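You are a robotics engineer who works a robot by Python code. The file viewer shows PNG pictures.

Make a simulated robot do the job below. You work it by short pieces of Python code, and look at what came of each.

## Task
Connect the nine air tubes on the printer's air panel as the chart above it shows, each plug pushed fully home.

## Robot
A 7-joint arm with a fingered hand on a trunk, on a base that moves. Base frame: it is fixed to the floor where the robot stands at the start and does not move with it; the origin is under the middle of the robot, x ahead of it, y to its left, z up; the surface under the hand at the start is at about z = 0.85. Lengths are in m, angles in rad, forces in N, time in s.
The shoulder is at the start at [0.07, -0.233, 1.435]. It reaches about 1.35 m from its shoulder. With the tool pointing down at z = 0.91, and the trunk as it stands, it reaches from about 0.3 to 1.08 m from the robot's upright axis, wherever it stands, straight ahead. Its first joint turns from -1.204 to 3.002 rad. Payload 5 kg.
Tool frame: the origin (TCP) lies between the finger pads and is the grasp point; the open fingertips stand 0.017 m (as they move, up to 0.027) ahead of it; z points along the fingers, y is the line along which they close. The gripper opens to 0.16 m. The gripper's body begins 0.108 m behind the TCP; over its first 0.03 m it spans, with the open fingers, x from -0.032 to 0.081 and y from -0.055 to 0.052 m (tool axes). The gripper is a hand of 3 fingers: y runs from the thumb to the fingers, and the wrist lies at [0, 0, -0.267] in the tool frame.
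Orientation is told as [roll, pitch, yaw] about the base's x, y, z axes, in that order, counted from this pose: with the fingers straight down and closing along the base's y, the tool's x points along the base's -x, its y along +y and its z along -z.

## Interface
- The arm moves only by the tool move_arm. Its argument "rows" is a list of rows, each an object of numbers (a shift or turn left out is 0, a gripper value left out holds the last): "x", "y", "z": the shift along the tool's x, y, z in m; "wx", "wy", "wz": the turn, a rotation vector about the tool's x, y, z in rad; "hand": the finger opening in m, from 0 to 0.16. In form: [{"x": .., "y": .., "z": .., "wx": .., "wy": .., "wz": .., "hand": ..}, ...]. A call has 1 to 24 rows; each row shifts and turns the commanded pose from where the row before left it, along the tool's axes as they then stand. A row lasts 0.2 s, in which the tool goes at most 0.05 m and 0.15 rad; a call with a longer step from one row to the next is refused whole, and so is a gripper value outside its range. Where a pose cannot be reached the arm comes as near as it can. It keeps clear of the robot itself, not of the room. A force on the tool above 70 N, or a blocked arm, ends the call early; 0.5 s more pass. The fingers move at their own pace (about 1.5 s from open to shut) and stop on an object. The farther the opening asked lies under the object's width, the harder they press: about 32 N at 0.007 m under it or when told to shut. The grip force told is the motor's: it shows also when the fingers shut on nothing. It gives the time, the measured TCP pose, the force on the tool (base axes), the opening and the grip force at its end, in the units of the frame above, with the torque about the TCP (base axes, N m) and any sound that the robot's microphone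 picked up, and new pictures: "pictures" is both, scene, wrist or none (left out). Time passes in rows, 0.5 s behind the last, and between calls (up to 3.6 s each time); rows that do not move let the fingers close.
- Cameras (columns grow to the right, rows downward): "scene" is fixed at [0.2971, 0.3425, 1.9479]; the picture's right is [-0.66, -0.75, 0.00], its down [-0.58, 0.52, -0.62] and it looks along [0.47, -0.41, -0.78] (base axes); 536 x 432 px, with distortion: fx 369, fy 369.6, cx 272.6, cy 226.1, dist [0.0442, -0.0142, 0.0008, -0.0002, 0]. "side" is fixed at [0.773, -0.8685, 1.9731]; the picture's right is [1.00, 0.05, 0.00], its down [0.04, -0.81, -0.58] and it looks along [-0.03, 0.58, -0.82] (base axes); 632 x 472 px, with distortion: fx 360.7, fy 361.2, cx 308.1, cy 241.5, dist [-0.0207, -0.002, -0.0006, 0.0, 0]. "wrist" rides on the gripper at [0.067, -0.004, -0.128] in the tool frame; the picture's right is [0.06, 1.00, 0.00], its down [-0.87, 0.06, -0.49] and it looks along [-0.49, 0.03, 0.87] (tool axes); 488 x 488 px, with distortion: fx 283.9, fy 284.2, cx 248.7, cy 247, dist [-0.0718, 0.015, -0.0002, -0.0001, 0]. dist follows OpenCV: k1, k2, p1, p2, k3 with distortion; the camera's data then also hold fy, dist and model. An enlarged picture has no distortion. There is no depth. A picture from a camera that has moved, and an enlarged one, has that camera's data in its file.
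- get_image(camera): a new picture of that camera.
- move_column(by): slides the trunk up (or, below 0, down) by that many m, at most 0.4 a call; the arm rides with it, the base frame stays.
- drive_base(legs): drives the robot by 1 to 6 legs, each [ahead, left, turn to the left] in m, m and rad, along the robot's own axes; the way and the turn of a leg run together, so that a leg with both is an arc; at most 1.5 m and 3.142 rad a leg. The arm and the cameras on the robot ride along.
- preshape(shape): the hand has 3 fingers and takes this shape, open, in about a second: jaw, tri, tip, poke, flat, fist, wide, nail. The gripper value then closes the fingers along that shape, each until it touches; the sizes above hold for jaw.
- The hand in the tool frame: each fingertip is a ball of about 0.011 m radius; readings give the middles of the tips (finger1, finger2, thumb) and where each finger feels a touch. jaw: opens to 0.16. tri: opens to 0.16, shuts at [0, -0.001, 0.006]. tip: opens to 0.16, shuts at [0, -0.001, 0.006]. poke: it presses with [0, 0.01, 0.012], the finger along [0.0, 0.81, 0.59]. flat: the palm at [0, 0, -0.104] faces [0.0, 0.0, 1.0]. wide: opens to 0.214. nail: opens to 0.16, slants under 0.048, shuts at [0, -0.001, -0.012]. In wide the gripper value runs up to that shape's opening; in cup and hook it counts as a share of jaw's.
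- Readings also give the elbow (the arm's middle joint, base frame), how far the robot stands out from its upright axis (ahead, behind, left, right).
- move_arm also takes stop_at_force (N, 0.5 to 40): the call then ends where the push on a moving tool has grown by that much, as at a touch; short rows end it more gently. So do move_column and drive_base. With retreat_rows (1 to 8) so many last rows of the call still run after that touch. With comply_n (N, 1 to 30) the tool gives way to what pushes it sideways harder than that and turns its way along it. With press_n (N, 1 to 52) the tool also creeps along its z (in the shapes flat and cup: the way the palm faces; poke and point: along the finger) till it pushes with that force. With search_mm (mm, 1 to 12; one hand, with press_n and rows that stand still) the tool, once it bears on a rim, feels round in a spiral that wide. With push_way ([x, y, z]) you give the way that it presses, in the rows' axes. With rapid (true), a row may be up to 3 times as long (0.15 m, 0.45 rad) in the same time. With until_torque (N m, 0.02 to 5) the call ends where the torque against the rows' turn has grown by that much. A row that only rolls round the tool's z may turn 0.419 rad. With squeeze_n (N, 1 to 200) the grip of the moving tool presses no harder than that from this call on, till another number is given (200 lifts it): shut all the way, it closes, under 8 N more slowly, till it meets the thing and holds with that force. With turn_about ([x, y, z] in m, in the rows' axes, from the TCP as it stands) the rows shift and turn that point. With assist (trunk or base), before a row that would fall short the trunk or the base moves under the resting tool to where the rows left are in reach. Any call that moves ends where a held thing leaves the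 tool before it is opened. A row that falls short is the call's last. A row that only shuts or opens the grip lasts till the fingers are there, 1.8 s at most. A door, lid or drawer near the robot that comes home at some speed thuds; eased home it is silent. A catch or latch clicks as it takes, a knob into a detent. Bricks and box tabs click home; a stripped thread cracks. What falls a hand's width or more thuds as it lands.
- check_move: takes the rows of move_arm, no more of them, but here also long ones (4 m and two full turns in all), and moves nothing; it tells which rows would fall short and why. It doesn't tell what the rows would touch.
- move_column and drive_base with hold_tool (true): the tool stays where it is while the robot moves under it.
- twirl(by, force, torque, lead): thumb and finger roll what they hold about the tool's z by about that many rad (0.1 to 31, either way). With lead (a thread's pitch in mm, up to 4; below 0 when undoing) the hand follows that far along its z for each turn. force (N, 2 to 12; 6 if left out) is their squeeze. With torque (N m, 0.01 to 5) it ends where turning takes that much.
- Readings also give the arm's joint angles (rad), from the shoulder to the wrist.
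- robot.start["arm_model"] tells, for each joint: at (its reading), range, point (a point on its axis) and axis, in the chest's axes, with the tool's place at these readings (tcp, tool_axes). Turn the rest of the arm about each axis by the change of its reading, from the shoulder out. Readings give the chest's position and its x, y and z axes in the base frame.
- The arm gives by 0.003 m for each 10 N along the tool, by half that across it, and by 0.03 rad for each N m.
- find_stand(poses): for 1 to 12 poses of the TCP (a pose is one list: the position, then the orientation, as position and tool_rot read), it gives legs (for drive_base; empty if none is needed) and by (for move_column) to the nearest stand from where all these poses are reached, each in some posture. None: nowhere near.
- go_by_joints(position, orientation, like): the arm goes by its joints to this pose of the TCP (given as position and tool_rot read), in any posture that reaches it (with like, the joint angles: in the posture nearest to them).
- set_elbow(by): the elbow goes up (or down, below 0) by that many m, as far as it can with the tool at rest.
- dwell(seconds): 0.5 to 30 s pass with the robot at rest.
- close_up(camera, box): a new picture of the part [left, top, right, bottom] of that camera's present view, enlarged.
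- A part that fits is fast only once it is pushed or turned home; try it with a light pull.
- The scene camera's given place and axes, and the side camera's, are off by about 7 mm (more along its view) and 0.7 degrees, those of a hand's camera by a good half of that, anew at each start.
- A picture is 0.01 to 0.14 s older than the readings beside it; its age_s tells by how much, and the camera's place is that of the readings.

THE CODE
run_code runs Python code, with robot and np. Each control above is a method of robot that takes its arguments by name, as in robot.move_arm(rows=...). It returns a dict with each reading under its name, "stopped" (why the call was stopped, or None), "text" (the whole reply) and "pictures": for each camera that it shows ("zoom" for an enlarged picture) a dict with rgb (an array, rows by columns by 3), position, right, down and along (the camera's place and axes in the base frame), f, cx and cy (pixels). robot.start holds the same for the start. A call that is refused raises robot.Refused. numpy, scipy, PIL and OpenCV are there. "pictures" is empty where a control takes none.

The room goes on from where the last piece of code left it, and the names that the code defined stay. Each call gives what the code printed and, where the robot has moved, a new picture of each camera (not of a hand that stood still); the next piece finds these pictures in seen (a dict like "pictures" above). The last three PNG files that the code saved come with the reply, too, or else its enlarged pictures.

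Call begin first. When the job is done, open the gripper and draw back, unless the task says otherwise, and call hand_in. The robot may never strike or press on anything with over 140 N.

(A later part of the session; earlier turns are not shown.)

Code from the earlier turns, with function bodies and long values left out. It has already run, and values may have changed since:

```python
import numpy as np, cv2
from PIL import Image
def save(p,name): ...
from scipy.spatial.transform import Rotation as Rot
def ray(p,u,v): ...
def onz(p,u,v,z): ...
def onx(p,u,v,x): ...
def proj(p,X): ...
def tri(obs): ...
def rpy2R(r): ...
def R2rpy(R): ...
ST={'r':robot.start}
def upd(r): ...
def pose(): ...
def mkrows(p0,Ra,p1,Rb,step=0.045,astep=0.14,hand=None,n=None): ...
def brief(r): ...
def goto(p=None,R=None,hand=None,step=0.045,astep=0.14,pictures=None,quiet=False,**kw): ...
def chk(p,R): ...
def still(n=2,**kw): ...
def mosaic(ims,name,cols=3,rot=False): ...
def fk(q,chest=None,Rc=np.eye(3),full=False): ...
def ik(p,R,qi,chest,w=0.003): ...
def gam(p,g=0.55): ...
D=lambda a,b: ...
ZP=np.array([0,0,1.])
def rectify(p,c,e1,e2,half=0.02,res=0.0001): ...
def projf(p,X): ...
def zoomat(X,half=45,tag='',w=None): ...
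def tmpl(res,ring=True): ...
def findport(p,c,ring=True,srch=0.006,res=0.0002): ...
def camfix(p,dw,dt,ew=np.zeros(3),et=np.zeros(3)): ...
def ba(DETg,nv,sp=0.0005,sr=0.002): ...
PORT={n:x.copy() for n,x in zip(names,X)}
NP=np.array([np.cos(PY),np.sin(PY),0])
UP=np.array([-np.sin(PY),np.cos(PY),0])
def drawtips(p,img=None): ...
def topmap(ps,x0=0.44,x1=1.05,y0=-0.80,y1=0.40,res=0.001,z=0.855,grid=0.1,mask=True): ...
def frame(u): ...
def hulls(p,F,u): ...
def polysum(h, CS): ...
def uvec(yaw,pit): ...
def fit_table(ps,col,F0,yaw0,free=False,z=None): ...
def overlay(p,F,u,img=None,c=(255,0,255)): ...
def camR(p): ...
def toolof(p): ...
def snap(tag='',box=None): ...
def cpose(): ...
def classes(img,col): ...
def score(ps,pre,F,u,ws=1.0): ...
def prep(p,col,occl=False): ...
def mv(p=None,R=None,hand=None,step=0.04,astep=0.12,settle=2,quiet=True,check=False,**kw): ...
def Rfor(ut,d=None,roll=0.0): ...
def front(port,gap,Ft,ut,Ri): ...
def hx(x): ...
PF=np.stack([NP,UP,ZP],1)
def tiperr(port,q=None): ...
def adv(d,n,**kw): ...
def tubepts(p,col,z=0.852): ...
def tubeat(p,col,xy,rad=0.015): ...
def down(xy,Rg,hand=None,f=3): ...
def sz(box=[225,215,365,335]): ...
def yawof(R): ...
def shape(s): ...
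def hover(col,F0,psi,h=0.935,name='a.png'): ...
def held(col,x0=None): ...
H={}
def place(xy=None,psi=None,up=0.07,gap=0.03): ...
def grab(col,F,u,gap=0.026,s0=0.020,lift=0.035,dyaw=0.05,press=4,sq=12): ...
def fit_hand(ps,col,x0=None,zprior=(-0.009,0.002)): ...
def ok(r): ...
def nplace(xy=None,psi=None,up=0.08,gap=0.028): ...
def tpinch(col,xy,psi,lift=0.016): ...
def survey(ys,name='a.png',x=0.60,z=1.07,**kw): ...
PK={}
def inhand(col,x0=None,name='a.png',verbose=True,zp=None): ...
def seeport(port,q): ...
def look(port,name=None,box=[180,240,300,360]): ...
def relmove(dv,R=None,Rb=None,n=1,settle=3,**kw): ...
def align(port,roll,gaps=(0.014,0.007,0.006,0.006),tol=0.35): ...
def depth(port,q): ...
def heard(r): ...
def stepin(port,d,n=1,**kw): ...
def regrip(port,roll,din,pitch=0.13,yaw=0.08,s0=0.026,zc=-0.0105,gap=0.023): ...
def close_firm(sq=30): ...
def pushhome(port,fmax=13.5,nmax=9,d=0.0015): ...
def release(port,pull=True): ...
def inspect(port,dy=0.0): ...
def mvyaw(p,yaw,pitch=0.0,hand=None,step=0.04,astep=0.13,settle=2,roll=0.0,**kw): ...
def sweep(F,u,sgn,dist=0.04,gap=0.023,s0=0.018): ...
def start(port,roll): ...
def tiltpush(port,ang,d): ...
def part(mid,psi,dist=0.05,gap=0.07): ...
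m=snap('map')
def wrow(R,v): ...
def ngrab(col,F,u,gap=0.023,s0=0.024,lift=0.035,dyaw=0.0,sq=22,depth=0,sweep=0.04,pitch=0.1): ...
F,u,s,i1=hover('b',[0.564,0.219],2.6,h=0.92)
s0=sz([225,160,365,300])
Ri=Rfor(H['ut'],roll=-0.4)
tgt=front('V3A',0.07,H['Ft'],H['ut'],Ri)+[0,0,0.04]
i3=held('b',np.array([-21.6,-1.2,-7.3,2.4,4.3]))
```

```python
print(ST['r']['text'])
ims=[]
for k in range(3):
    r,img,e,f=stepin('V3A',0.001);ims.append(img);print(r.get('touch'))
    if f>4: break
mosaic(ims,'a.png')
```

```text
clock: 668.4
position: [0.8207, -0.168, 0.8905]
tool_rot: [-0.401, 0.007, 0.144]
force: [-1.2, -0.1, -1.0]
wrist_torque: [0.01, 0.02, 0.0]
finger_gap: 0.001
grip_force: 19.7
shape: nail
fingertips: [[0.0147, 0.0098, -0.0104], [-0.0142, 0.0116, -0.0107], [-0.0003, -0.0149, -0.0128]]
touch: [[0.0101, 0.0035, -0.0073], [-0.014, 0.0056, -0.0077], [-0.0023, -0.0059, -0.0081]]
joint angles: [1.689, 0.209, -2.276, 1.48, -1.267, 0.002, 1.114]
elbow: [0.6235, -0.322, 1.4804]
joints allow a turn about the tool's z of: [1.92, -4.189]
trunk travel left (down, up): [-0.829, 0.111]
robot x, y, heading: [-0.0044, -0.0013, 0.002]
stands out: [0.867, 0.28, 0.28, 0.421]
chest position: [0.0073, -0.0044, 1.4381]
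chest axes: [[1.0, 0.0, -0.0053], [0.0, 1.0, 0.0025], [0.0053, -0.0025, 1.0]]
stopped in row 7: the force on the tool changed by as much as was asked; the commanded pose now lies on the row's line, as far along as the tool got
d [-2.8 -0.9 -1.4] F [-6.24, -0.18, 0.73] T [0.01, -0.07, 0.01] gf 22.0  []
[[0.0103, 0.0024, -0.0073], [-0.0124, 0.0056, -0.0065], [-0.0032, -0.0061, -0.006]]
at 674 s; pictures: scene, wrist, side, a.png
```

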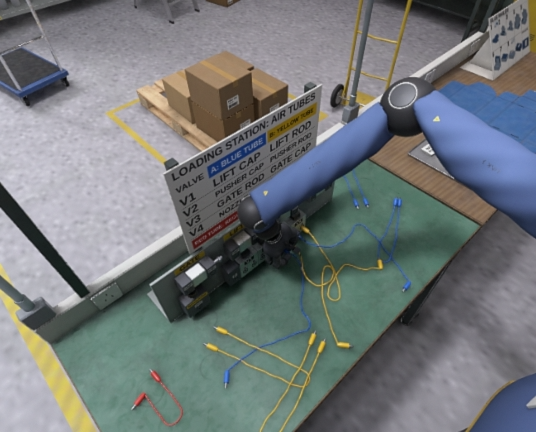

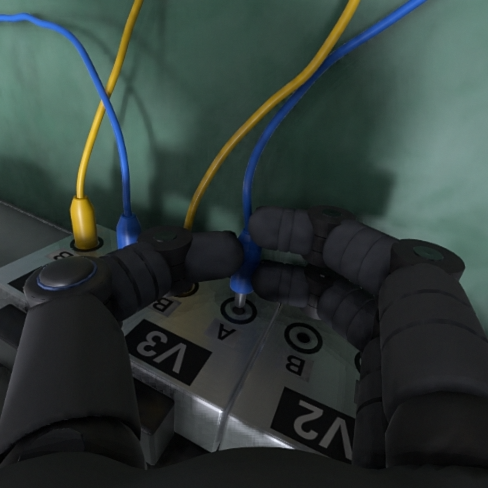

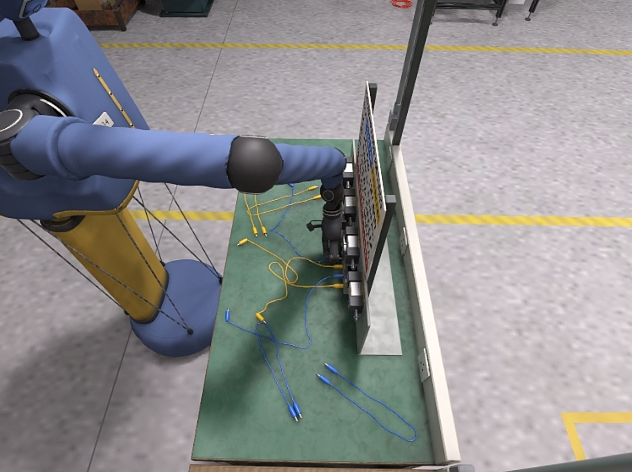

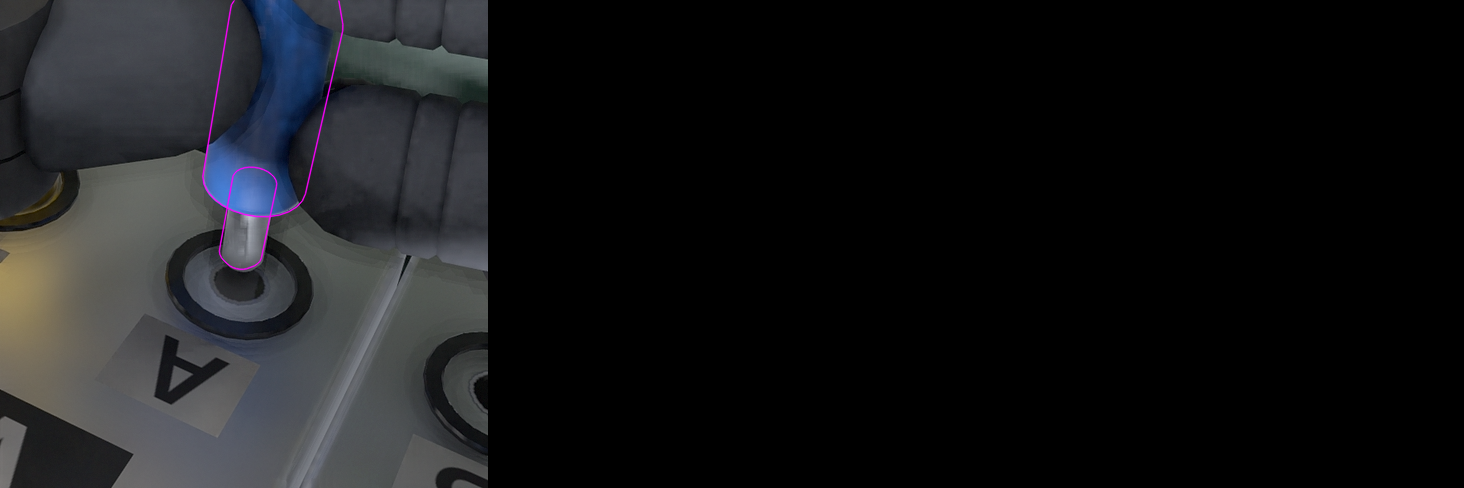

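```python
def seeport(port,q):
    # template match with the plug and stem masked out
    res=0.0002;srch=0.004;ring=port[0]=='V';T=tmpl(res,ring);c=PORT[port]
    half=(T.shape[0]//2)*res+srch
    I=rectify(q,c,UP,ZP,half,res).astype(np.float32).mean(2)
    M=np.full(q['rgb'].shape,255,np.uint8)
    for h in hulls(q,q['tcp']+q['R']@H['Ft'],q['R']@H['ut']): cv2.fillConvexPoly(M,np.round(h).astype(np.int32),(0,0,0))
    M=cv2.erode(M,np.ones((7,7),np.uint8));qq=dict(q);qq['rgb']=M
    W=(rectify(qq,c,UP,ZP,half,res)[...,0]>200).astype(np.float32)
    cc=lambda A,B:cv2.matchTemplate(A,B.astype(np.float32),cv2.TM_CCORR)
    n=T.shape[0]//2;g=np.arange(-n,n+1);D=(np.hypot(*np.meshgrid(g,g))<=n).astype(np.float32)
    I=I-I.mean();N=cc(W,D)+1e-6;sI=cc(W*I,D);sT=cc(W,T*D)
    C=(cc(W*I,T*D)-sI*sT/N)/np.sqrt(np.maximum(1e-6,(cc(W*I*I,D)-sI**2/N)*(cc(W,T*T*D)-sT**2/N)))
    C[N<0.45*D.sum()]=0
    j,i=np.unravel_index(C.argmax(),C.shape)
    if not(0<i<C.shape[1]-1 and 0<j<C.shape[0]-1) or C.max()<0.7: return None,C.max()
    X=c+(i-(C.shape[1]-1)/2)*res*UP+(j-(C.shape[0]-1)/2)*res*ZP
    o=q['position'];d=(X-o)/np.linalg.norm(X-o);v=c-o
    return v-d*(v@d),C.max()
def touchcal(port):
    q,img=look(port);off,sc=seeport(port,q);o=np.zeros(3) if off is None else off
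    tip=q['tcp']+q['R']@(H['Ft']+0.014*H['ut']);c=q['position'];d=tip-c
    t=((PORT[port]-o-c)@NP)/(d@NP);tip2=c+d*t
    tt=q['R'].T@(tip2-q['tcp']);err=PF.T@(tip2+o-PORT[port])
    print('touch: tip on face at',(err*1000).round(1),'tool',tt,'sc %.2f'%sc);return tt,err
tt,err=touchcal('V3A')
relmove(-NP*0.005,n=2)
for zp in [(-0.009,0.02),(-0.006,0.0003),(-0.004,0.0003)]:
    Ft_,ut_,best,res=fit_hand([H['p']],'b',H['x'],zp);print(zp,best.x,Ft_+0.014*ut_,best.fun)
```

```text
touch: tip on face at [-0.  -2.  -4.5] tool [-0.0376 -0.0035 -0.0044] sc 0.85
(-0.009, 0.02) [-24.3964  -2.0596  -3.9063   4.8117   0.9635] [-0.0383 -0.0034 -0.0036] -460.22592061329374
(-0.006, 0.0003) [-23.0705  -2.045   -5.497    5.0876   1.3622] [-0.037  -0.0035 -0.0051] -459.8188677858674
(-0.004, 0.0003) [-24.5429  -2.0629  -3.7276   4.8103   0.7954] [-0.0385 -0.0034 -0.0035] -460.21196441491975
at 675 s; pictures: scene, wrist, side, 941_zoom.png
```

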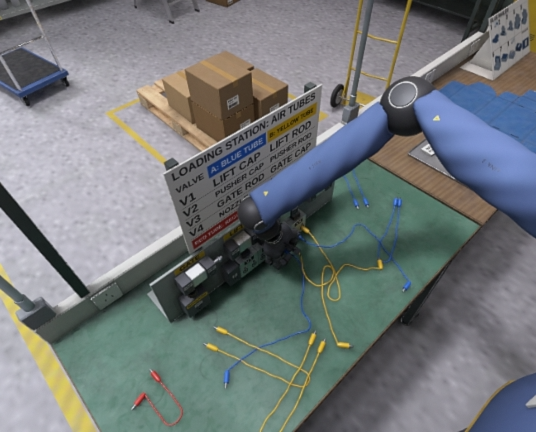

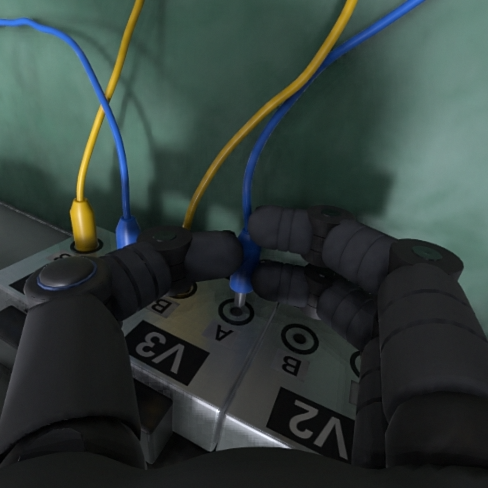

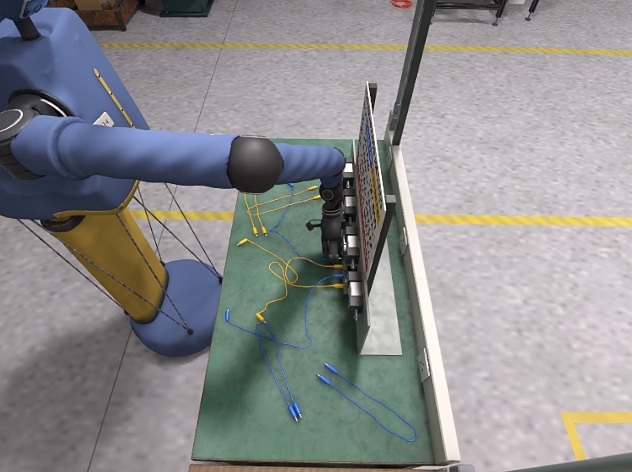

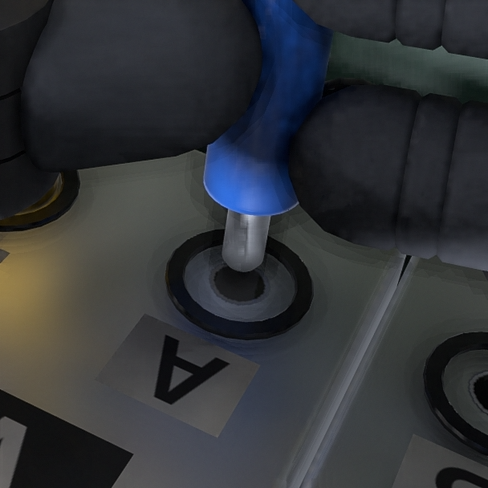

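```python
def inhand(col,x0=None,name='a.png',verbose=True,zp=None):
    p=snap('inhand',[190,210,305,325])
    Ft,ut,best,res=fit_hand([p],col,x0,zp or (-0.008,0.003))
    if verbose: print('inhand F',Ft,'yaw %.3f pitch %.3f'%(best.x[3]/50,best.x[4]/50),'tip',Ft+0.014*ut,'score %.0f'%-best.fun,'touchz',[t and t[2] for t in ST['r'].get('touch') or []])
    img=overlay(p,p['tcp']+p['R']@Ft,p['R']@ut)
    if name: Image.fromarray(img).save(name)
    return Ft,ut,best.x,p,img,res
def align(port,roll,gaps=(0.008,0.005,0.005,0.005),tol=0.45,near=False,tilt=0.0):
    Ft,ut=H['Ft'],H['ut'];Ri=Rot.from_rotvec(-tilt*UP).as_matrix()@Rfor(ut,roll=roll)
    if not near:
        ok(mv(front(port,0.035,Ft,ut,Ri)+[0,0,0.012],Ri,step=0.02,astep=0.08,settle=0))
        ok(mv(front(port,0.014,Ft,ut,Ri),Ri,step=0.006,settle=2,stop_at_force=5))
    for k,gap in enumerate(list(gaps)+[None]):
        q,img=look(port);off,sc=seeport(port,q)
        o=np.zeros(3) if off is None else off
        e=PF.T@(q['tcp']+o+q['R']@(Ft+0.014*ut)-PORT[port])
        print('tip',(e*1000).round(2),'off',None if off is None else (off*1000).round(1),'sc %.2f'%sc,'dir',(PF.T@q['R']@ut).round(3),ST['r'].get('mean force'))
        if gap is None or (k>=1 and np.hypot(e[1],e[2])*1000<tol+0.15*k): break
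        g=np.array([-gap,0,0])-e;g[1:]*=(1.0 if k==0 else 0.7)
        ok(relmove(PF@g,q['R'],Ri if k<2 else None,n=2,settle=2,stop_at_force=5))
    H['e']=e;return img
def start(port,roll,near=False,tilt=0.03):
    for attempt in range(3):
        i1=align(port,roll,near=near or attempt>0,tilt=tilt);e0=H['e'][0]
        r,img,e,f=stepin(port,0.004-e0,n=int((0.004-e0)/0.001),stop_at_force=4)
        if r['stopped'] and e[0]<2.2:
            r,img,e,f=stepin(port,0.0006)
            if e[0]<2.8 and f>2:
                tt,err=touchcal(port);relmove(-NP*0.004,n=2,settle=1)
                if np.hypot(err[1],err[2])>0.009: raise RuntimeError('far off')
                H['Ft']=tt-0.014*H['ut'];continue
        break
    k=0
    while 2.2<e[0]<6.3 and f<7 and k<3:
        if abs(r['wrist_torque'][1])>0.12: img,e=tiltpush(port,0.035,0.002);r=ST['r'];f=-np.dot(r['mean force'],NP)
        else: r,img,e,f=stepin(port,0.002)
        k+=1
    return [i1,img],e,f
H['Ft'],H['ut']=hx([-24.0,-2.06,-4.4,4.85,1.0])
ims,e,f=start('V3A',-0.4,near=True);mosaic(ims,'a.png',cols=2);print(ST['r'].get('touch'))
```

```text
tip [-1.5  -0.68 -4.42] off [-1.  -0.9 -0.8] sc 0.86 dir [1.    0.021 0.012] [0.17, 0.26, -0.03]
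tip [-9.24 -1.74 -0.06] off [-0.2  0.1 -0.2] sc 0.91 dir [ 0.999 -0.002  0.036] [0.02, 0.11, 0.36]
tip [-5.58 -0.08  0.41] off [-0.5 -0.5 -0.3] sc 0.90 dir [ 0.999 -0.002  0.034] [-0.45, -0.06, 0.41]
d [ 3.9 -0.4  0.8] F [-1.96, 0.97, -0.61] T [-0.02, 0.0, 0.06] gf 19.8  []
d [ 6.3 -0.6 -0.6] F [-3.07, 0.74, 0.09] T [0.0, -0.03, 0.03] gf 22.0  []
d [ 8.1 -0.2  0.5] F [-2.82, 0.37, -0.33] T [0.0, -0.03, 0.04] gf 21.8  []
[[0.0095, 0.0024, -0.0054], [-0.0141, 0.0037, -0.0052], [-0.0028, -0.0063, -0.0049]]
at 682 s; pictures: scene, wrist, side, a.png
```

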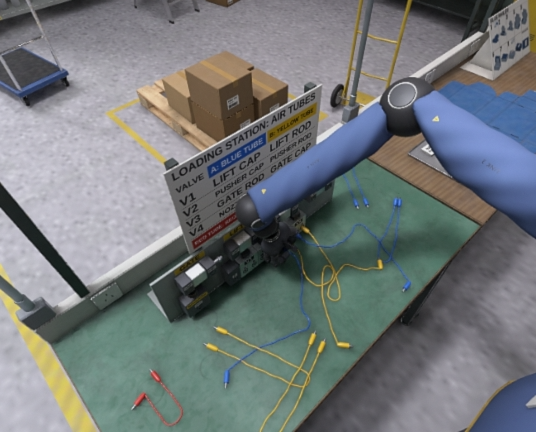

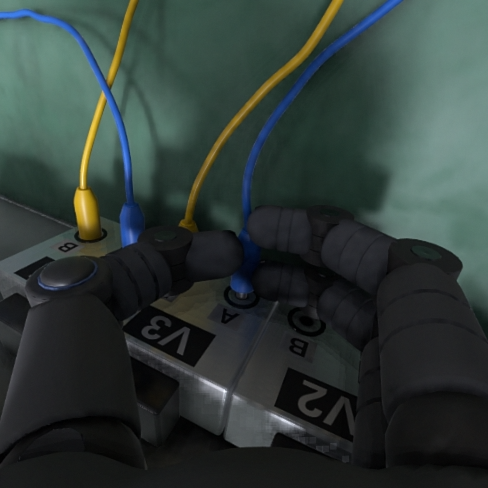

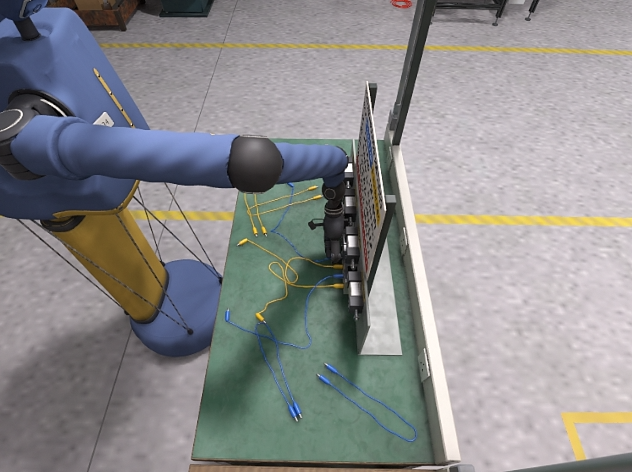

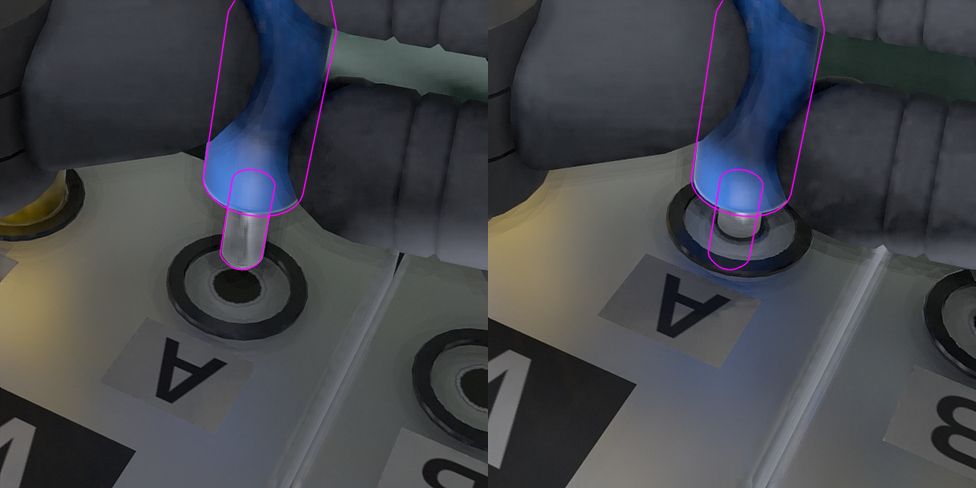

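```python
def finish(port,roll,din):
    relmove(-NP*0.0007,settle=1)
    i0=regrip(port,roll,din+0.0005)
    close_firm(26)
    sn,ims,f=pushhome(port,nmax=12,d=0.0016);print('snapped',sn)
    if sn:
        i1=release(port);i2=inspect(port);mosaic([i0,i1,i2],'a.png')
    else: mosaic([i0]+ims[-5:],'a.png')
    return sn
finish('V3A',-0.4,0.0075)
ms=survey([-0.3,-0.05,0.18],'b.png',y0=-0.55,y1=0.45)
```

```text
regrip pose [ 6.   1.2 -0.6] [-0.33, 0.16, 0.27] None
closed [-0.3, -0.06, -0.06] [0.0, 0.0, 0.03] 25.8 [[0.0153, 0.0056, -0.0125], [-0.015, 0.0122, -0.0116], [-0.0001, -0.0152, -0.0134]] [[0.0059, 0.0041, -0.011], [-0.0141, 0.0049, -0.0101], [-0.0015, -0.0072, -0.0092]]
d [ 7.1  0.2 -1.9] F [-4.8, 0.77, 1.35] T [-0.03, -0.07, 0.06] gf 25.9  []
d [8.3 0.9 0.3] F [-5.65, 1.64, -0.28] T [-0.01, -0.05, 0.09] gf 26.5  []
d [ 9.5  1.3 -0.1] F [-7.35, 0.76, 0.01] T [0.02, -0.07, 0.07] gf 26.0  []
d [9.8 1.4 1. ] F [-10.69, 0.46, 0.47] T [-0.01, -0.1, 0.06] gf 25.9  []
d [10.3  1.6  0.6] F [-13.74, -0.34, 2.8] T [0.01, -0.14, 0.09] gf 26.2  []
d [13.1  1.9  0.7] F [-10.63, 0.92, 1.72] T [0.02, -0.1, 0.06] gf 25.9  ['heard: snap']
d [14.9  2.   1.1] F [-12.16, 0.17, 1.56] T [-0.02, -0.12, 0.12] gf 25.3  []
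d [15.   1.9  1.1] F [-15.17, -0.1, 2.9] T [0.01, -0.15, 0.1] gf 26.1  []
snapped True
d [14.7  2.   1.4] F [-5.59, -0.13, 0.94] T [0.01, -0.03, 0.06] gf 26.2  []
d [14.5  1.8  1.3] F [-0.29, 1.94, 1.25] T [-0.03, 0.0, 0.06] gf 26.2  []
d [14.3  1.8  1.2] F [3.27, 1.46, 1.41] T [0.01, 0.05, 0.06] gf 26.5  []
at 710 s; pictures: scene, wrist, side, a.png, b.png
```

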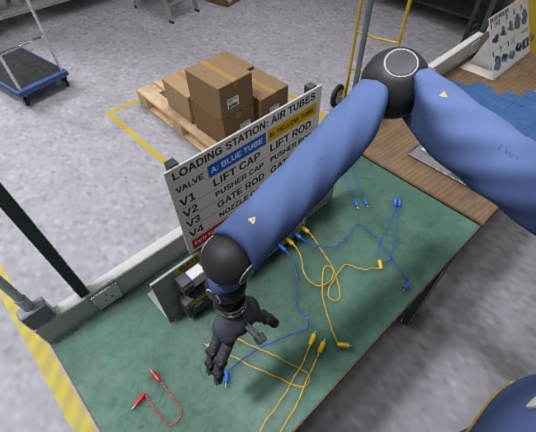

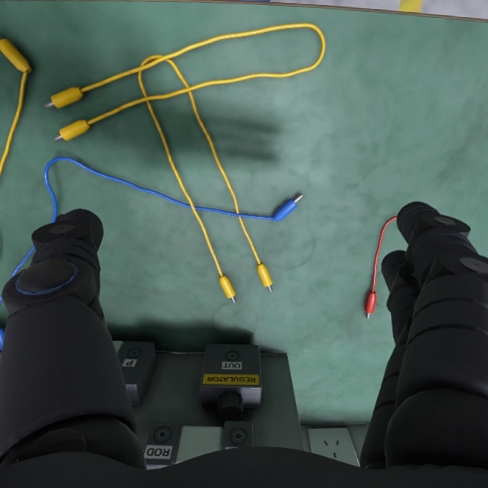

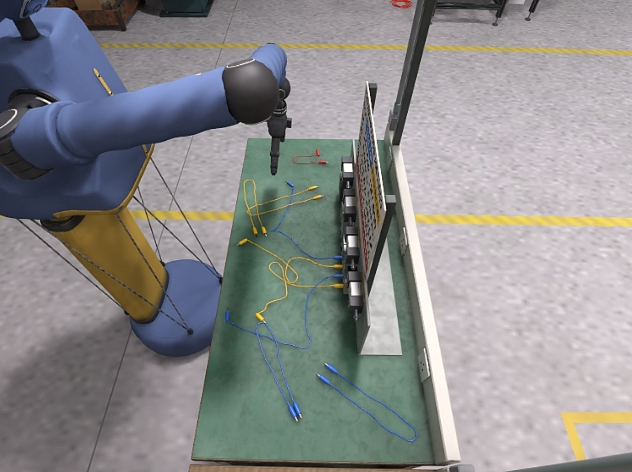

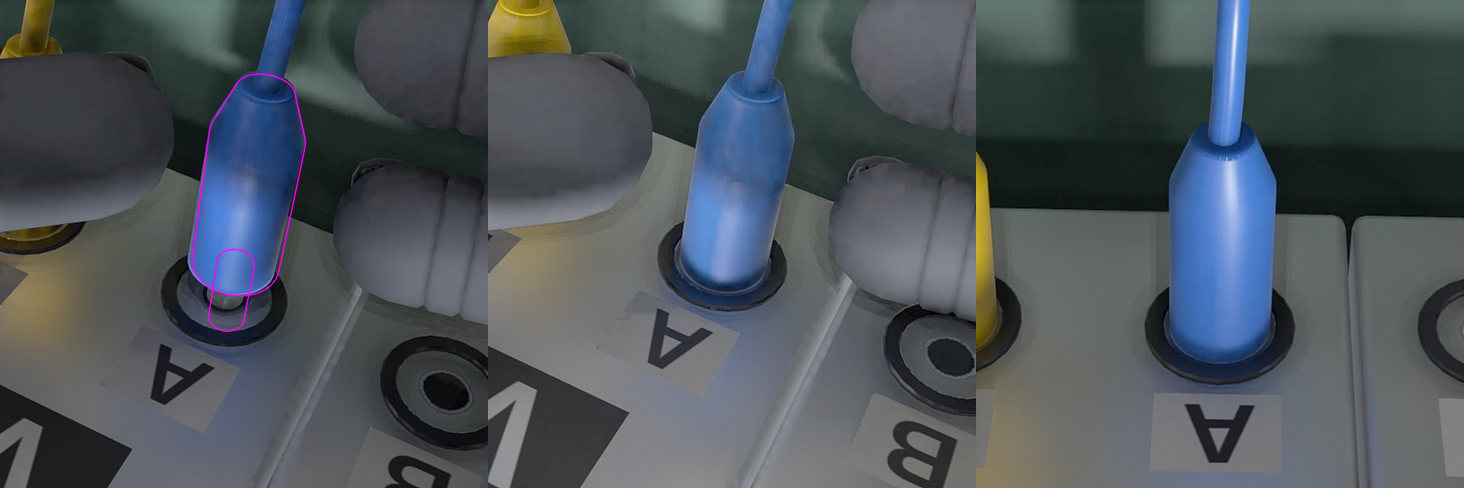

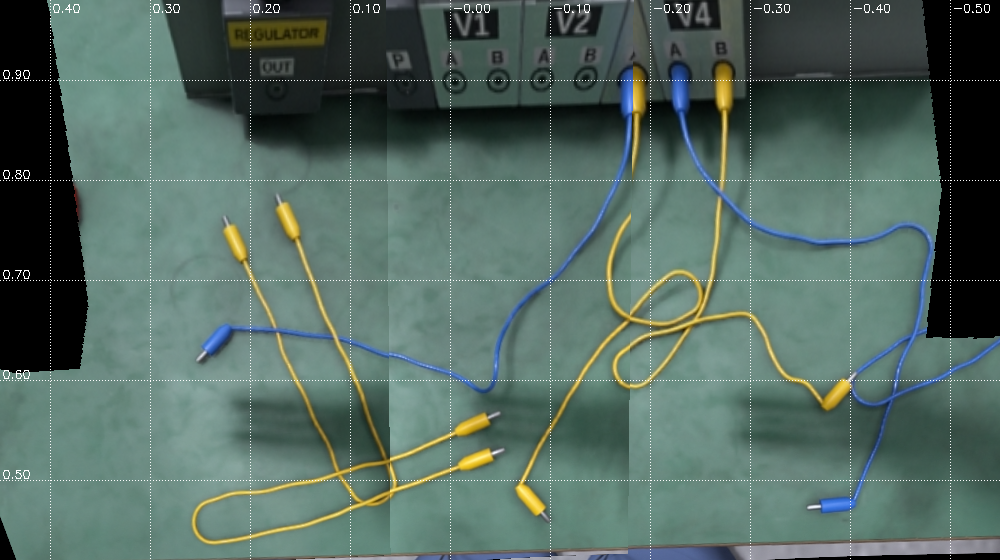

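```python
import inspect as _i
Q7MAX=2.92
def mvyaw(p,yaw,pitch=0.0,hand=None,step=0.04,astep=0.13,settle=2,roll=0.0,**kw):
    p0,Ra=cpose();e0=R2rpy(Ra)
    d=(yaw-e0[2]+np.pi)%(2*np.pi)-np.pi
    cands=sorted([d,d-2*np.pi,d+2*np.pi],key=abs)
    q=np.array(ST['r']['joint angles'])
    qn,_=ik(np.array(p,float),Ra,q,ST['r']['chest position'],w=0)
    good=[c for c in cands if abs(qn[6]-c)<Q7MAX]
    d=good[0] if good else min(cands,key=lambda c:abs(qn[6]-c))
    n=max(1,int(np.ceil(max(np.linalg.norm(np.array(p)-p0)/step,np.linalg.norm([d,pitch-e0[1],roll-e0[0]])/astep))))
    rows=[];pp,RR=p0,Ra
    for i in range(1,n+1):
        t=i/n;pn=p0+(np.array(p)-p0)*t;Rn=rpy2R([e0[0]+(roll-e0[0])*t,e0[1]+(pitch-e0[1])*t,e0[2]+d*t])
        rows+=mkrows(pp,RR,pn,Rn,hand=hand,n=1);pp,RR=pn,Rn
    rows+=[{'x':0}]*settle
    while rows:
        ch,rows=rows[:24],rows[24:];r=upd(robot.move_arm(rows=ch,**kw))
        if heard(r): print(heard(r))
        if r['stopped']: brief(r);break
        if 'out of reach' in r['text']: print('OUT OF REACH',r['joint angles']);break
    return r
z=zoomat([0.64,0.13,0.852],50);save(z,'b.png')
mvyaw([0.53,-0.03,1.0],0,hand=0.045);print(ST['r']['joint angles'])
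F,u,s,i1=hover('y',[0.524,-0.04],-1.27,h=0.92);print(ST['r']['joint angles'])
```

```text
[1.805, 0.365, -2.049, 2.25, -1.129, -0.075, 1.819]
plug [ 0.5287 -0.0415  0.8565] psi -1.200 score 378
[1.503, 0.422, -1.861, 2.19, -1.351, -0.237, 3.019]
at 717 s; pictures: scene, wrist, side, b.png, a.png
```

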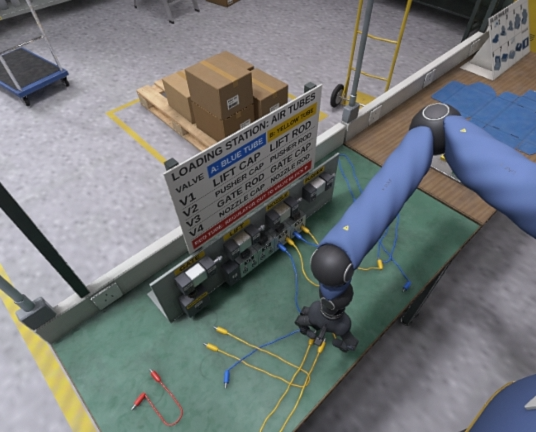

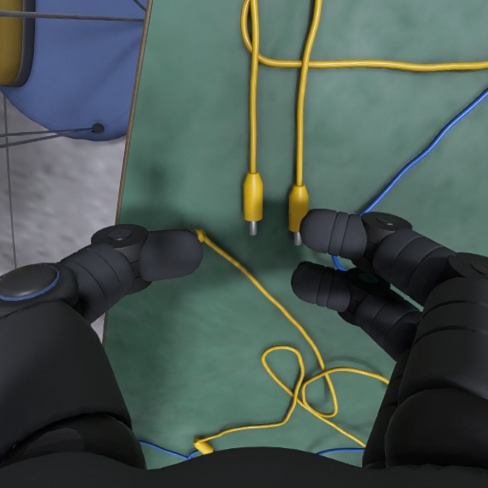

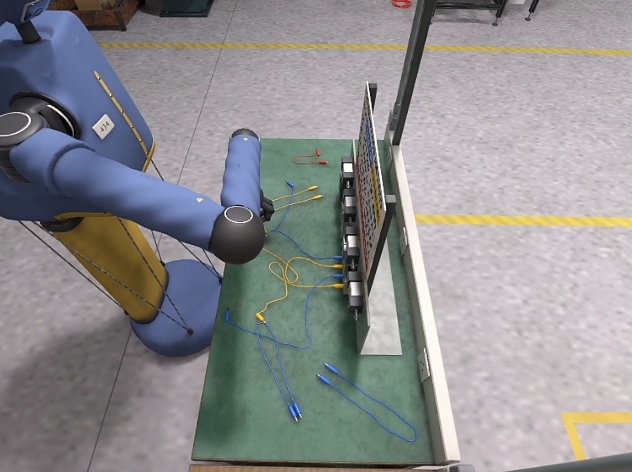

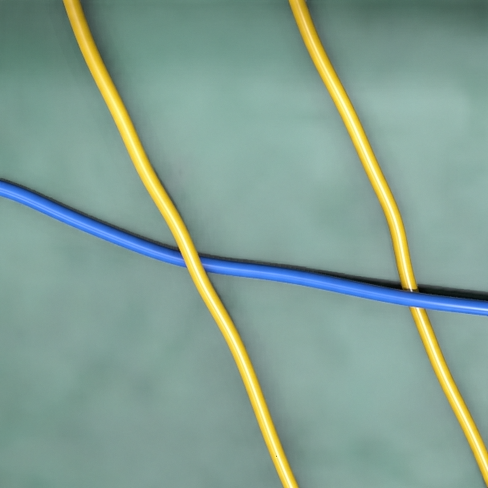

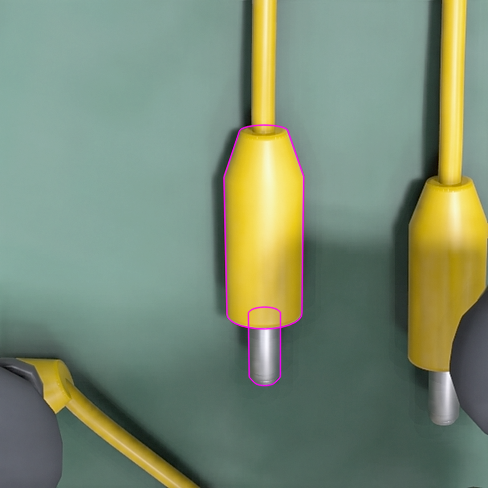

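```python
i2=ngrab('y',F,u,s0=0.022,dyaw=0.1,sq=10,pitch=0.0);print(ST['r']['joint angles'])
mosaic([i2],'a.png',cols=1)
```

```text
down [ 0.5202 -0.0187  0.8603] [-0.0001  0.0026] [-0.6, -1.1, 2.6] [None, [-0.0153, 0.0293, -0.003], None]
Traceback (most recent call last):
  File "code81", line 2, in <module>
    i2=ngrab('y',F,u,s0=0.022,dyaw=0.1,sq=10,pitch=0.0);print(ST['r']['joint angles'])
  File "code73", line 19, in ngrab
    if pz_[2]>0.8545: raise RuntimeError('not down')
                      ^^^^^^^^^^^^^^^^^^^^^^^^^^^^^^
RuntimeError: not down
at 722 s; pictures: scene, wrist, side
```

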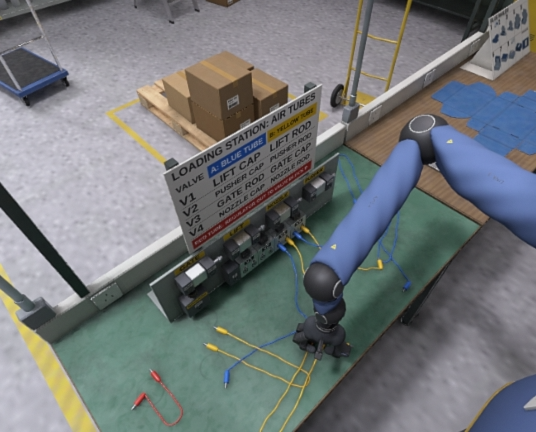

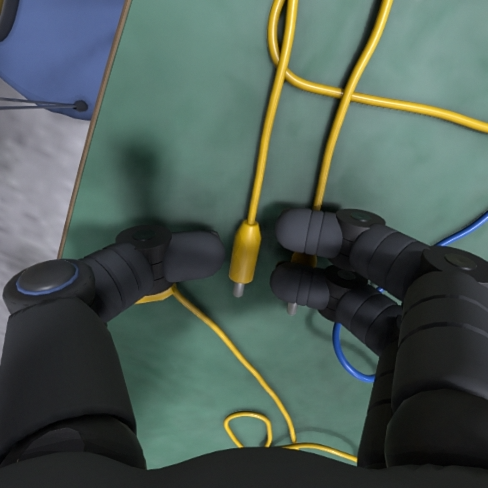

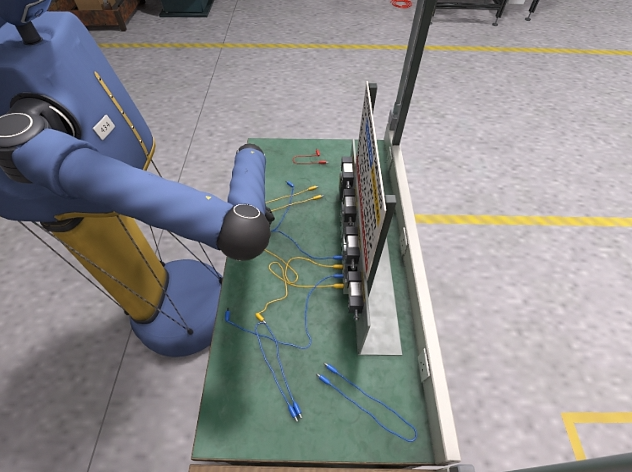

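```python
def sweep_here(sgn,dist=0.04):
    ok(upd(robot.move_arm(rows=[{'z':-0.0015}]+[{'y':float(sgn*0.004)}]*3+[{'x':0}])))
    z=cpose()[0][2];n=int(max(0,z-0.8555)/0.001)
    if n:
        r=upd(robot.move_arm(rows=[{'z':0.001}]*n,stop_at_force=2.5))
        if r['stopped']: upd(robot.move_arm(rows=[{'z':-0.001}]))
    n=int((dist-0.012)/0.004)
    ok(upd(robot.move_arm(rows=[{'y':float(sgn*0.004)}]*n+[{'x':0}]+[{'y':float(-sgn*0.003)}]+[{'z':-0.01}]*2)))
def ngrab(col,F,u,gap=0.022,s0=0.023,lift=0.035,dyaw=0.0,sq=10,depth=0,sweep=0.042,pitch=0.0):
    psi=np.arctan2(u[1],u[0]);Rg=rpy2R([0,-pitch,psi+dyaw]);g=F-s0*u-Rg@np.array([0,0.0005,-0.008])
    mv([g[0],g[1],0.885],Rg,hand=gap,step=0.02,settle=2)
    mv([g[0],g[1],0.868],Rg,step=0.01,settle=1)
    upd(robot.move_arm(rows=[wrow(Rg,[0,0,-0.002])]*12,stop_at_force=3))
    r=upd(robot.move_arm(rows=[{'x':0}]*4,press_n=3.5));pz_=cpose()[0]
    tc=r.get('touch') or [None]*3
    print('down',pz_,(pz_-g)[:2],r['force'],tc)
    far=[t[1] for t in tc if t and abs(t[1])>0.026]
    if far and 0.8525<pz_[2]<0.863 and depth<2:
        sgn=-np.sign(far[0]);print('sweep first');sweep_here(sgn,sweep)
        F2,u2,s,img=hover(col,F+Rg[:,1]*sgn*(sweep-0.012),psi+dyaw,h=0.91,name=None)
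        if s<250: raise RuntimeError('lost plug')
        return ngrab(col,F2,u2,gap,s0,lift,dyaw,sq,depth+1,sweep*0.6,pitch)
    if pz_[2]>0.8535: raise RuntimeError('not down')
    r=upd(robot.move_arm(rows=[{'hand':0.0}]+[{'x':0}]*3,squeeze_n=5,press_n=3.5))
    r=ok(upd(robot.move_arm(rows=[wrow(Rg,[0,0,0.004])]*3)))
    r=ok(upd(robot.move_arm(rows=[{'hand':0.0}]+[{'x':0}]*1+[wrow(Rg,[0,0,0.008])]*int(round((lift-0.012)/0.008))+[{'x':0}]*2,squeeze_n=sq)))
    print('gf',r['grip_force'],'tips',r['fingertips'],'touch',r.get('touch'),r['stopped'])
    return held(col)
Rg=cpose()[1];sweep_here(-1,0.04)
F,u,s,i1=hover('y',F-0.028*Rg[:,1],-1.1,h=0.92);print(ST['r']['joint angles'])
```

```text
plug [ 0.4997 -0.0521  0.8565] psi -1.276 score 402
[1.59, 0.412, -1.993, 2.248, -1.23, -0.246, 2.887]
at 729 s; pictures: scene, wrist, side, a.png
```

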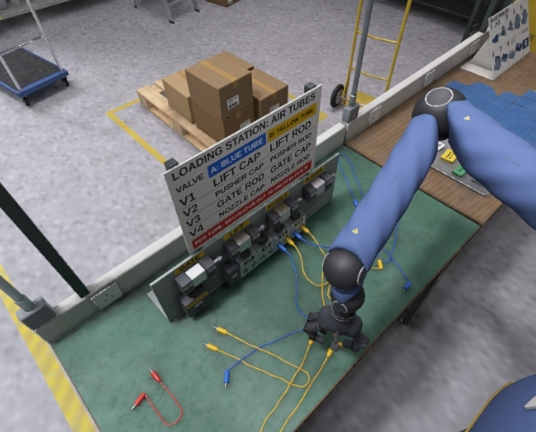

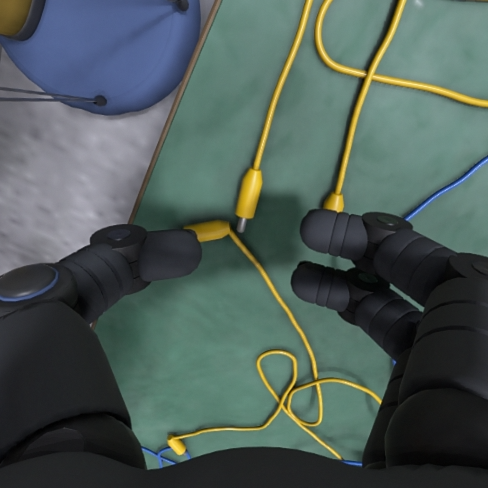

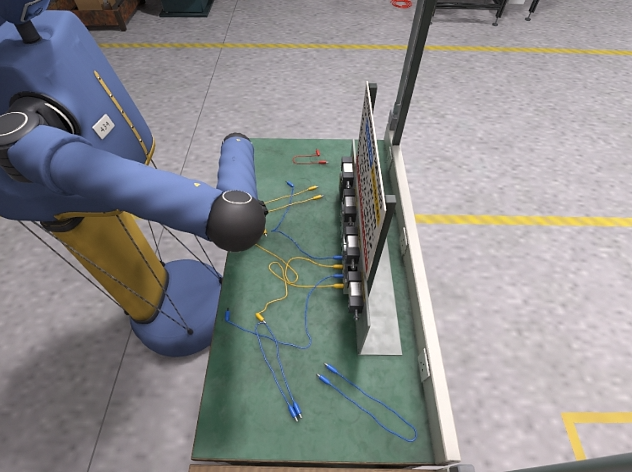

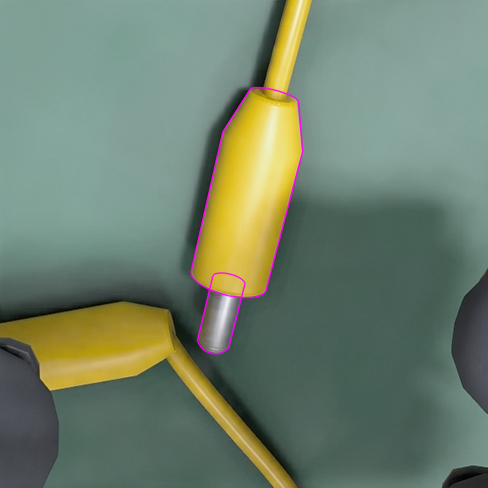

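```python
i2=ngrab('y',F,u,s0=0.023,dyaw=0.14);print(ST['r']['joint angles'])
ok(mvyaw([0.52,0.08,1.04],-0.8,step=0.025,settle=0));print(ST['r']['joint angles'])
ok(mvyaw([0.55,0.28,1.07],0.5,step=0.025,settle=0));print(ST['r']['joint angles'])
ok(mvyaw([0.55,0.43,0.95],1.3,step=0.025,settle=2));print(ST['r']['joint angles'])
mosaic([i2,sz([225,130,345,250])],'a.png',cols=2)
```

```text
down [ 0.4911 -0.0287  0.8489] [-0.0015  0.0016] [-1.2, -0.1, 4.9] [[0.015, 0.018, -0.0018], None, [-0.0003, -0.0226, -0.002]]
gf 10.2 tips [[0.0146, 0.0083, -0.0111], [-0.0153, 0.0133, -0.0115], [-0.0001, -0.0156, -0.0134]] touch [[0.0087, 0.0025, -0.0096], [-0.0157, 0.0051, -0.0082], [-0.0004, -0.0075, -0.011]] None
inhand F [-0.0248 -0.0013 -0.0076] yaw 0.044 pitch 0.026 tip [-0.0388 -0.0019 -0.0073] score 546 touchz [-0.0096, -0.0082, -0.011]
[1.548, 0.377, -2.005, 2.22, -1.225, -0.286, 2.934]
[1.792, 0.202, -1.868, 2.169, -1.244, 0.04, 2.74]
[1.892, -0.148, -1.881, 1.808, -1.147, 0.213, 1.457]
[1.635, -0.412, -1.909, 1.368, -1.232, 0.129, 0.489]
at 750 s; pictures: scene, wrist, side, a.png
```

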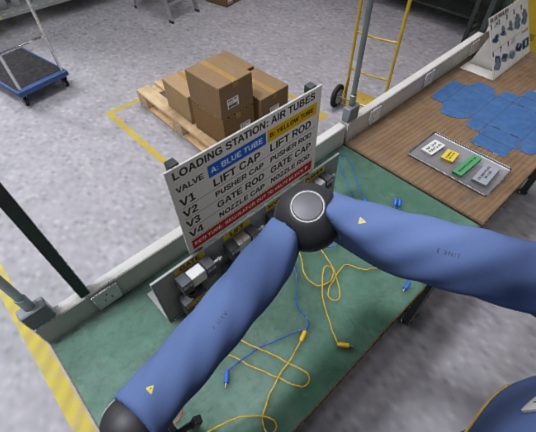

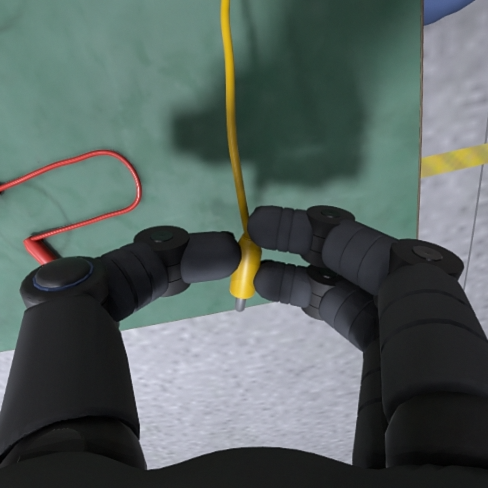

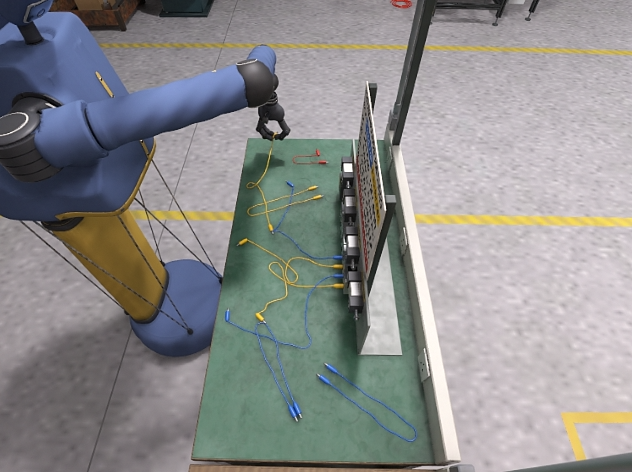

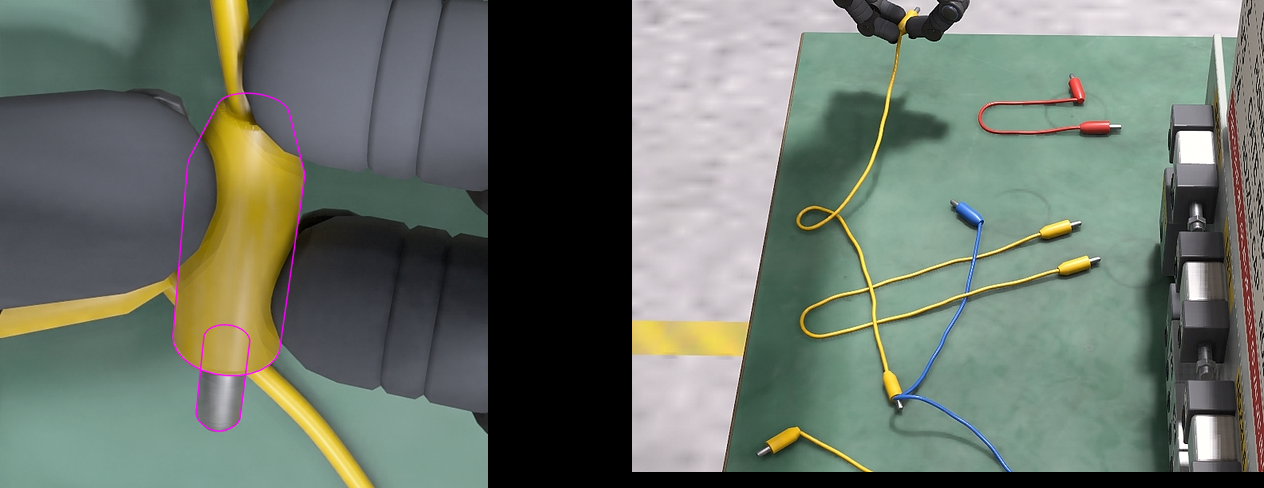

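```python
ok(mvyaw([0.54,0.46,0.90],1.4,step=0.015,settle=0));print(ST['r']['joint angles'])
PK['V2B']=nplace([0.54,0.455])
mvyaw([0.58,0.2,1.0],0.5,hand=0.1,settle=0)
mvyaw([0.56,0.0,0.97],-0.3,hand=0.1,settle=2);m=snap('map')
mosaic([topmap([m],x0=0.46,x1=0.72,y0=-0.13,y1=0.15,res=0.0005,grid=0.05)],'a.png',cols=1)
```

```text
OUT OF REACH [1.365, -0.412, -1.696, 1.237, -1.463, -0.168, 0.283]
Traceback (most recent call last):
  File "code84", line 2, in <module>
    ok(mvyaw([0.54,0.46,0.90],1.4,step=0.015,settle=0));print(ST['r']['joint angles'])
    ~~^^^^^^^^^^^^^^^^^^^^^^^^^^^^^^^^^^^^^^^^^^^^^^^^^
  File "code45", line 24, in ok
    if r['stopped'] or 'out of reach' in r['text']: raise RuntimeError(str(r['stopped'])+' '+r['text'])
                                                    ^^^^^^^^^^^^^^^^^^^^^^^^^^^^^^^^^^^^^^^^^^^^^^^^^^^
RuntimeError: None clock: 755.0
position: [0.542, 0.4506, 0.9121]
tool_rot: [0.004, -0.004, 1.369]
force: [0.6, -0.3, 0.4]
wrist_torque: [0.01, -0.02, 0.0]
finger_gap: 0.002
grip_force: 6.8
shape: nail
fingertips: [[0.0146, 0.0083, -0.0111], [-0.0153, 0.0133, -0.0115], [-0.0003, -0.0149, -0.0134]]
touch: [[0.0084, 0.0047, -0.0085], [-0.0139, 0.0052, -0.0089], [-0.0011, -0.0065, -0.0099]]
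joint angles: [1.365, -0.412, -1.696, 1.237, -1.463, -0.168, 0.283]
elbow: [0.5571, 0.0231, 1.3258]
out of reach, approached as far as the arm can: row 4 (row 4: joint 2, 5 at its end (1 is at the shoulder); short by 0.016 m and 0.017 rad)
joints allow a turn about the tool's z of: [2.618, -3.142]
trunk travel left (down, up): [-0.82, 0.12]
robot x, y, heading: [-0.0044, -0.0013, 0.002]
stands out: [0.649, 0.28, 0.5, 0.323]
chest position: [0.007, 0.0008, 1.4312]
chest axes: [[1.0, -0.0001, -0.0043], [0.0001, 1.0, -0.0007], [0.0043, 0.0007, 1.0]]
at 755 s; pictures: scene, wrist, side
```

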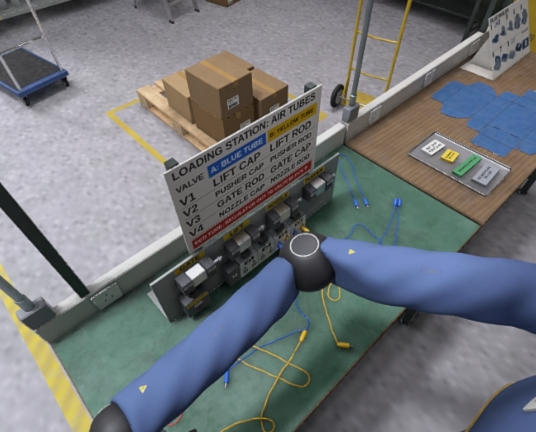

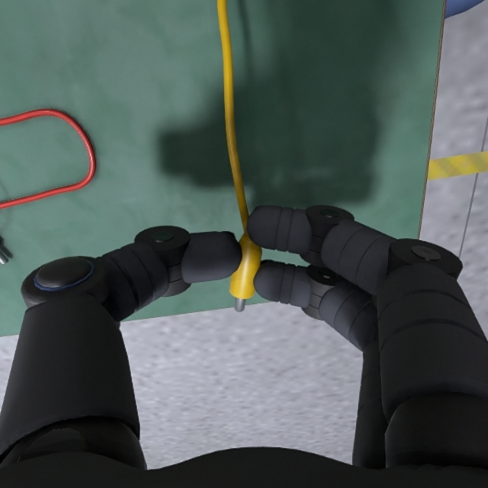

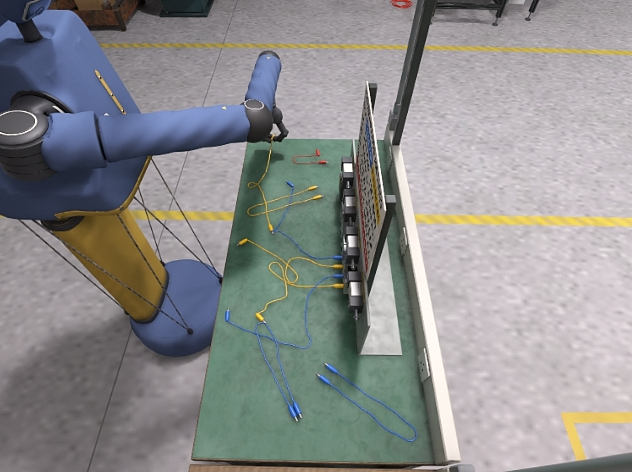

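```python
ok(mvyaw([0.55,0.39,0.91],1.3,step=0.015,settle=0));print(ST['r']['joint angles'])
PK['V2B']=nplace([0.55,0.385]);print(ST['r']['joint angles'])
mvyaw([0.58,0.2,1.0],0.5,hand=0.1,settle=0)
mvyaw([0.56,0.0,0.97],-0.3,hand=0.1,settle=2);m=snap('map');print(ST['r']['joint angles'])
mosaic([topmap([m],x0=0.46,x1=0.72,y0=-0.13,y1=0.15,res=0.0005,grid=0.05)],'a.png',cols=1)
```

```text
[1.463, -0.311, -1.805, 1.417, -1.358, -0.077, 0.428]
placed [0.5509 0.3871 0.8494] [0.5586 0.4106 0.8571] 1.2632843223573058
[1.555, -0.326, -1.874, 1.454, -1.271, 0.01, 0.48]
[1.651, 0.356, -1.929, 2.121, -1.251, -0.108, 2.037]
at 769 s; pictures: scene, wrist, side, a.png
```

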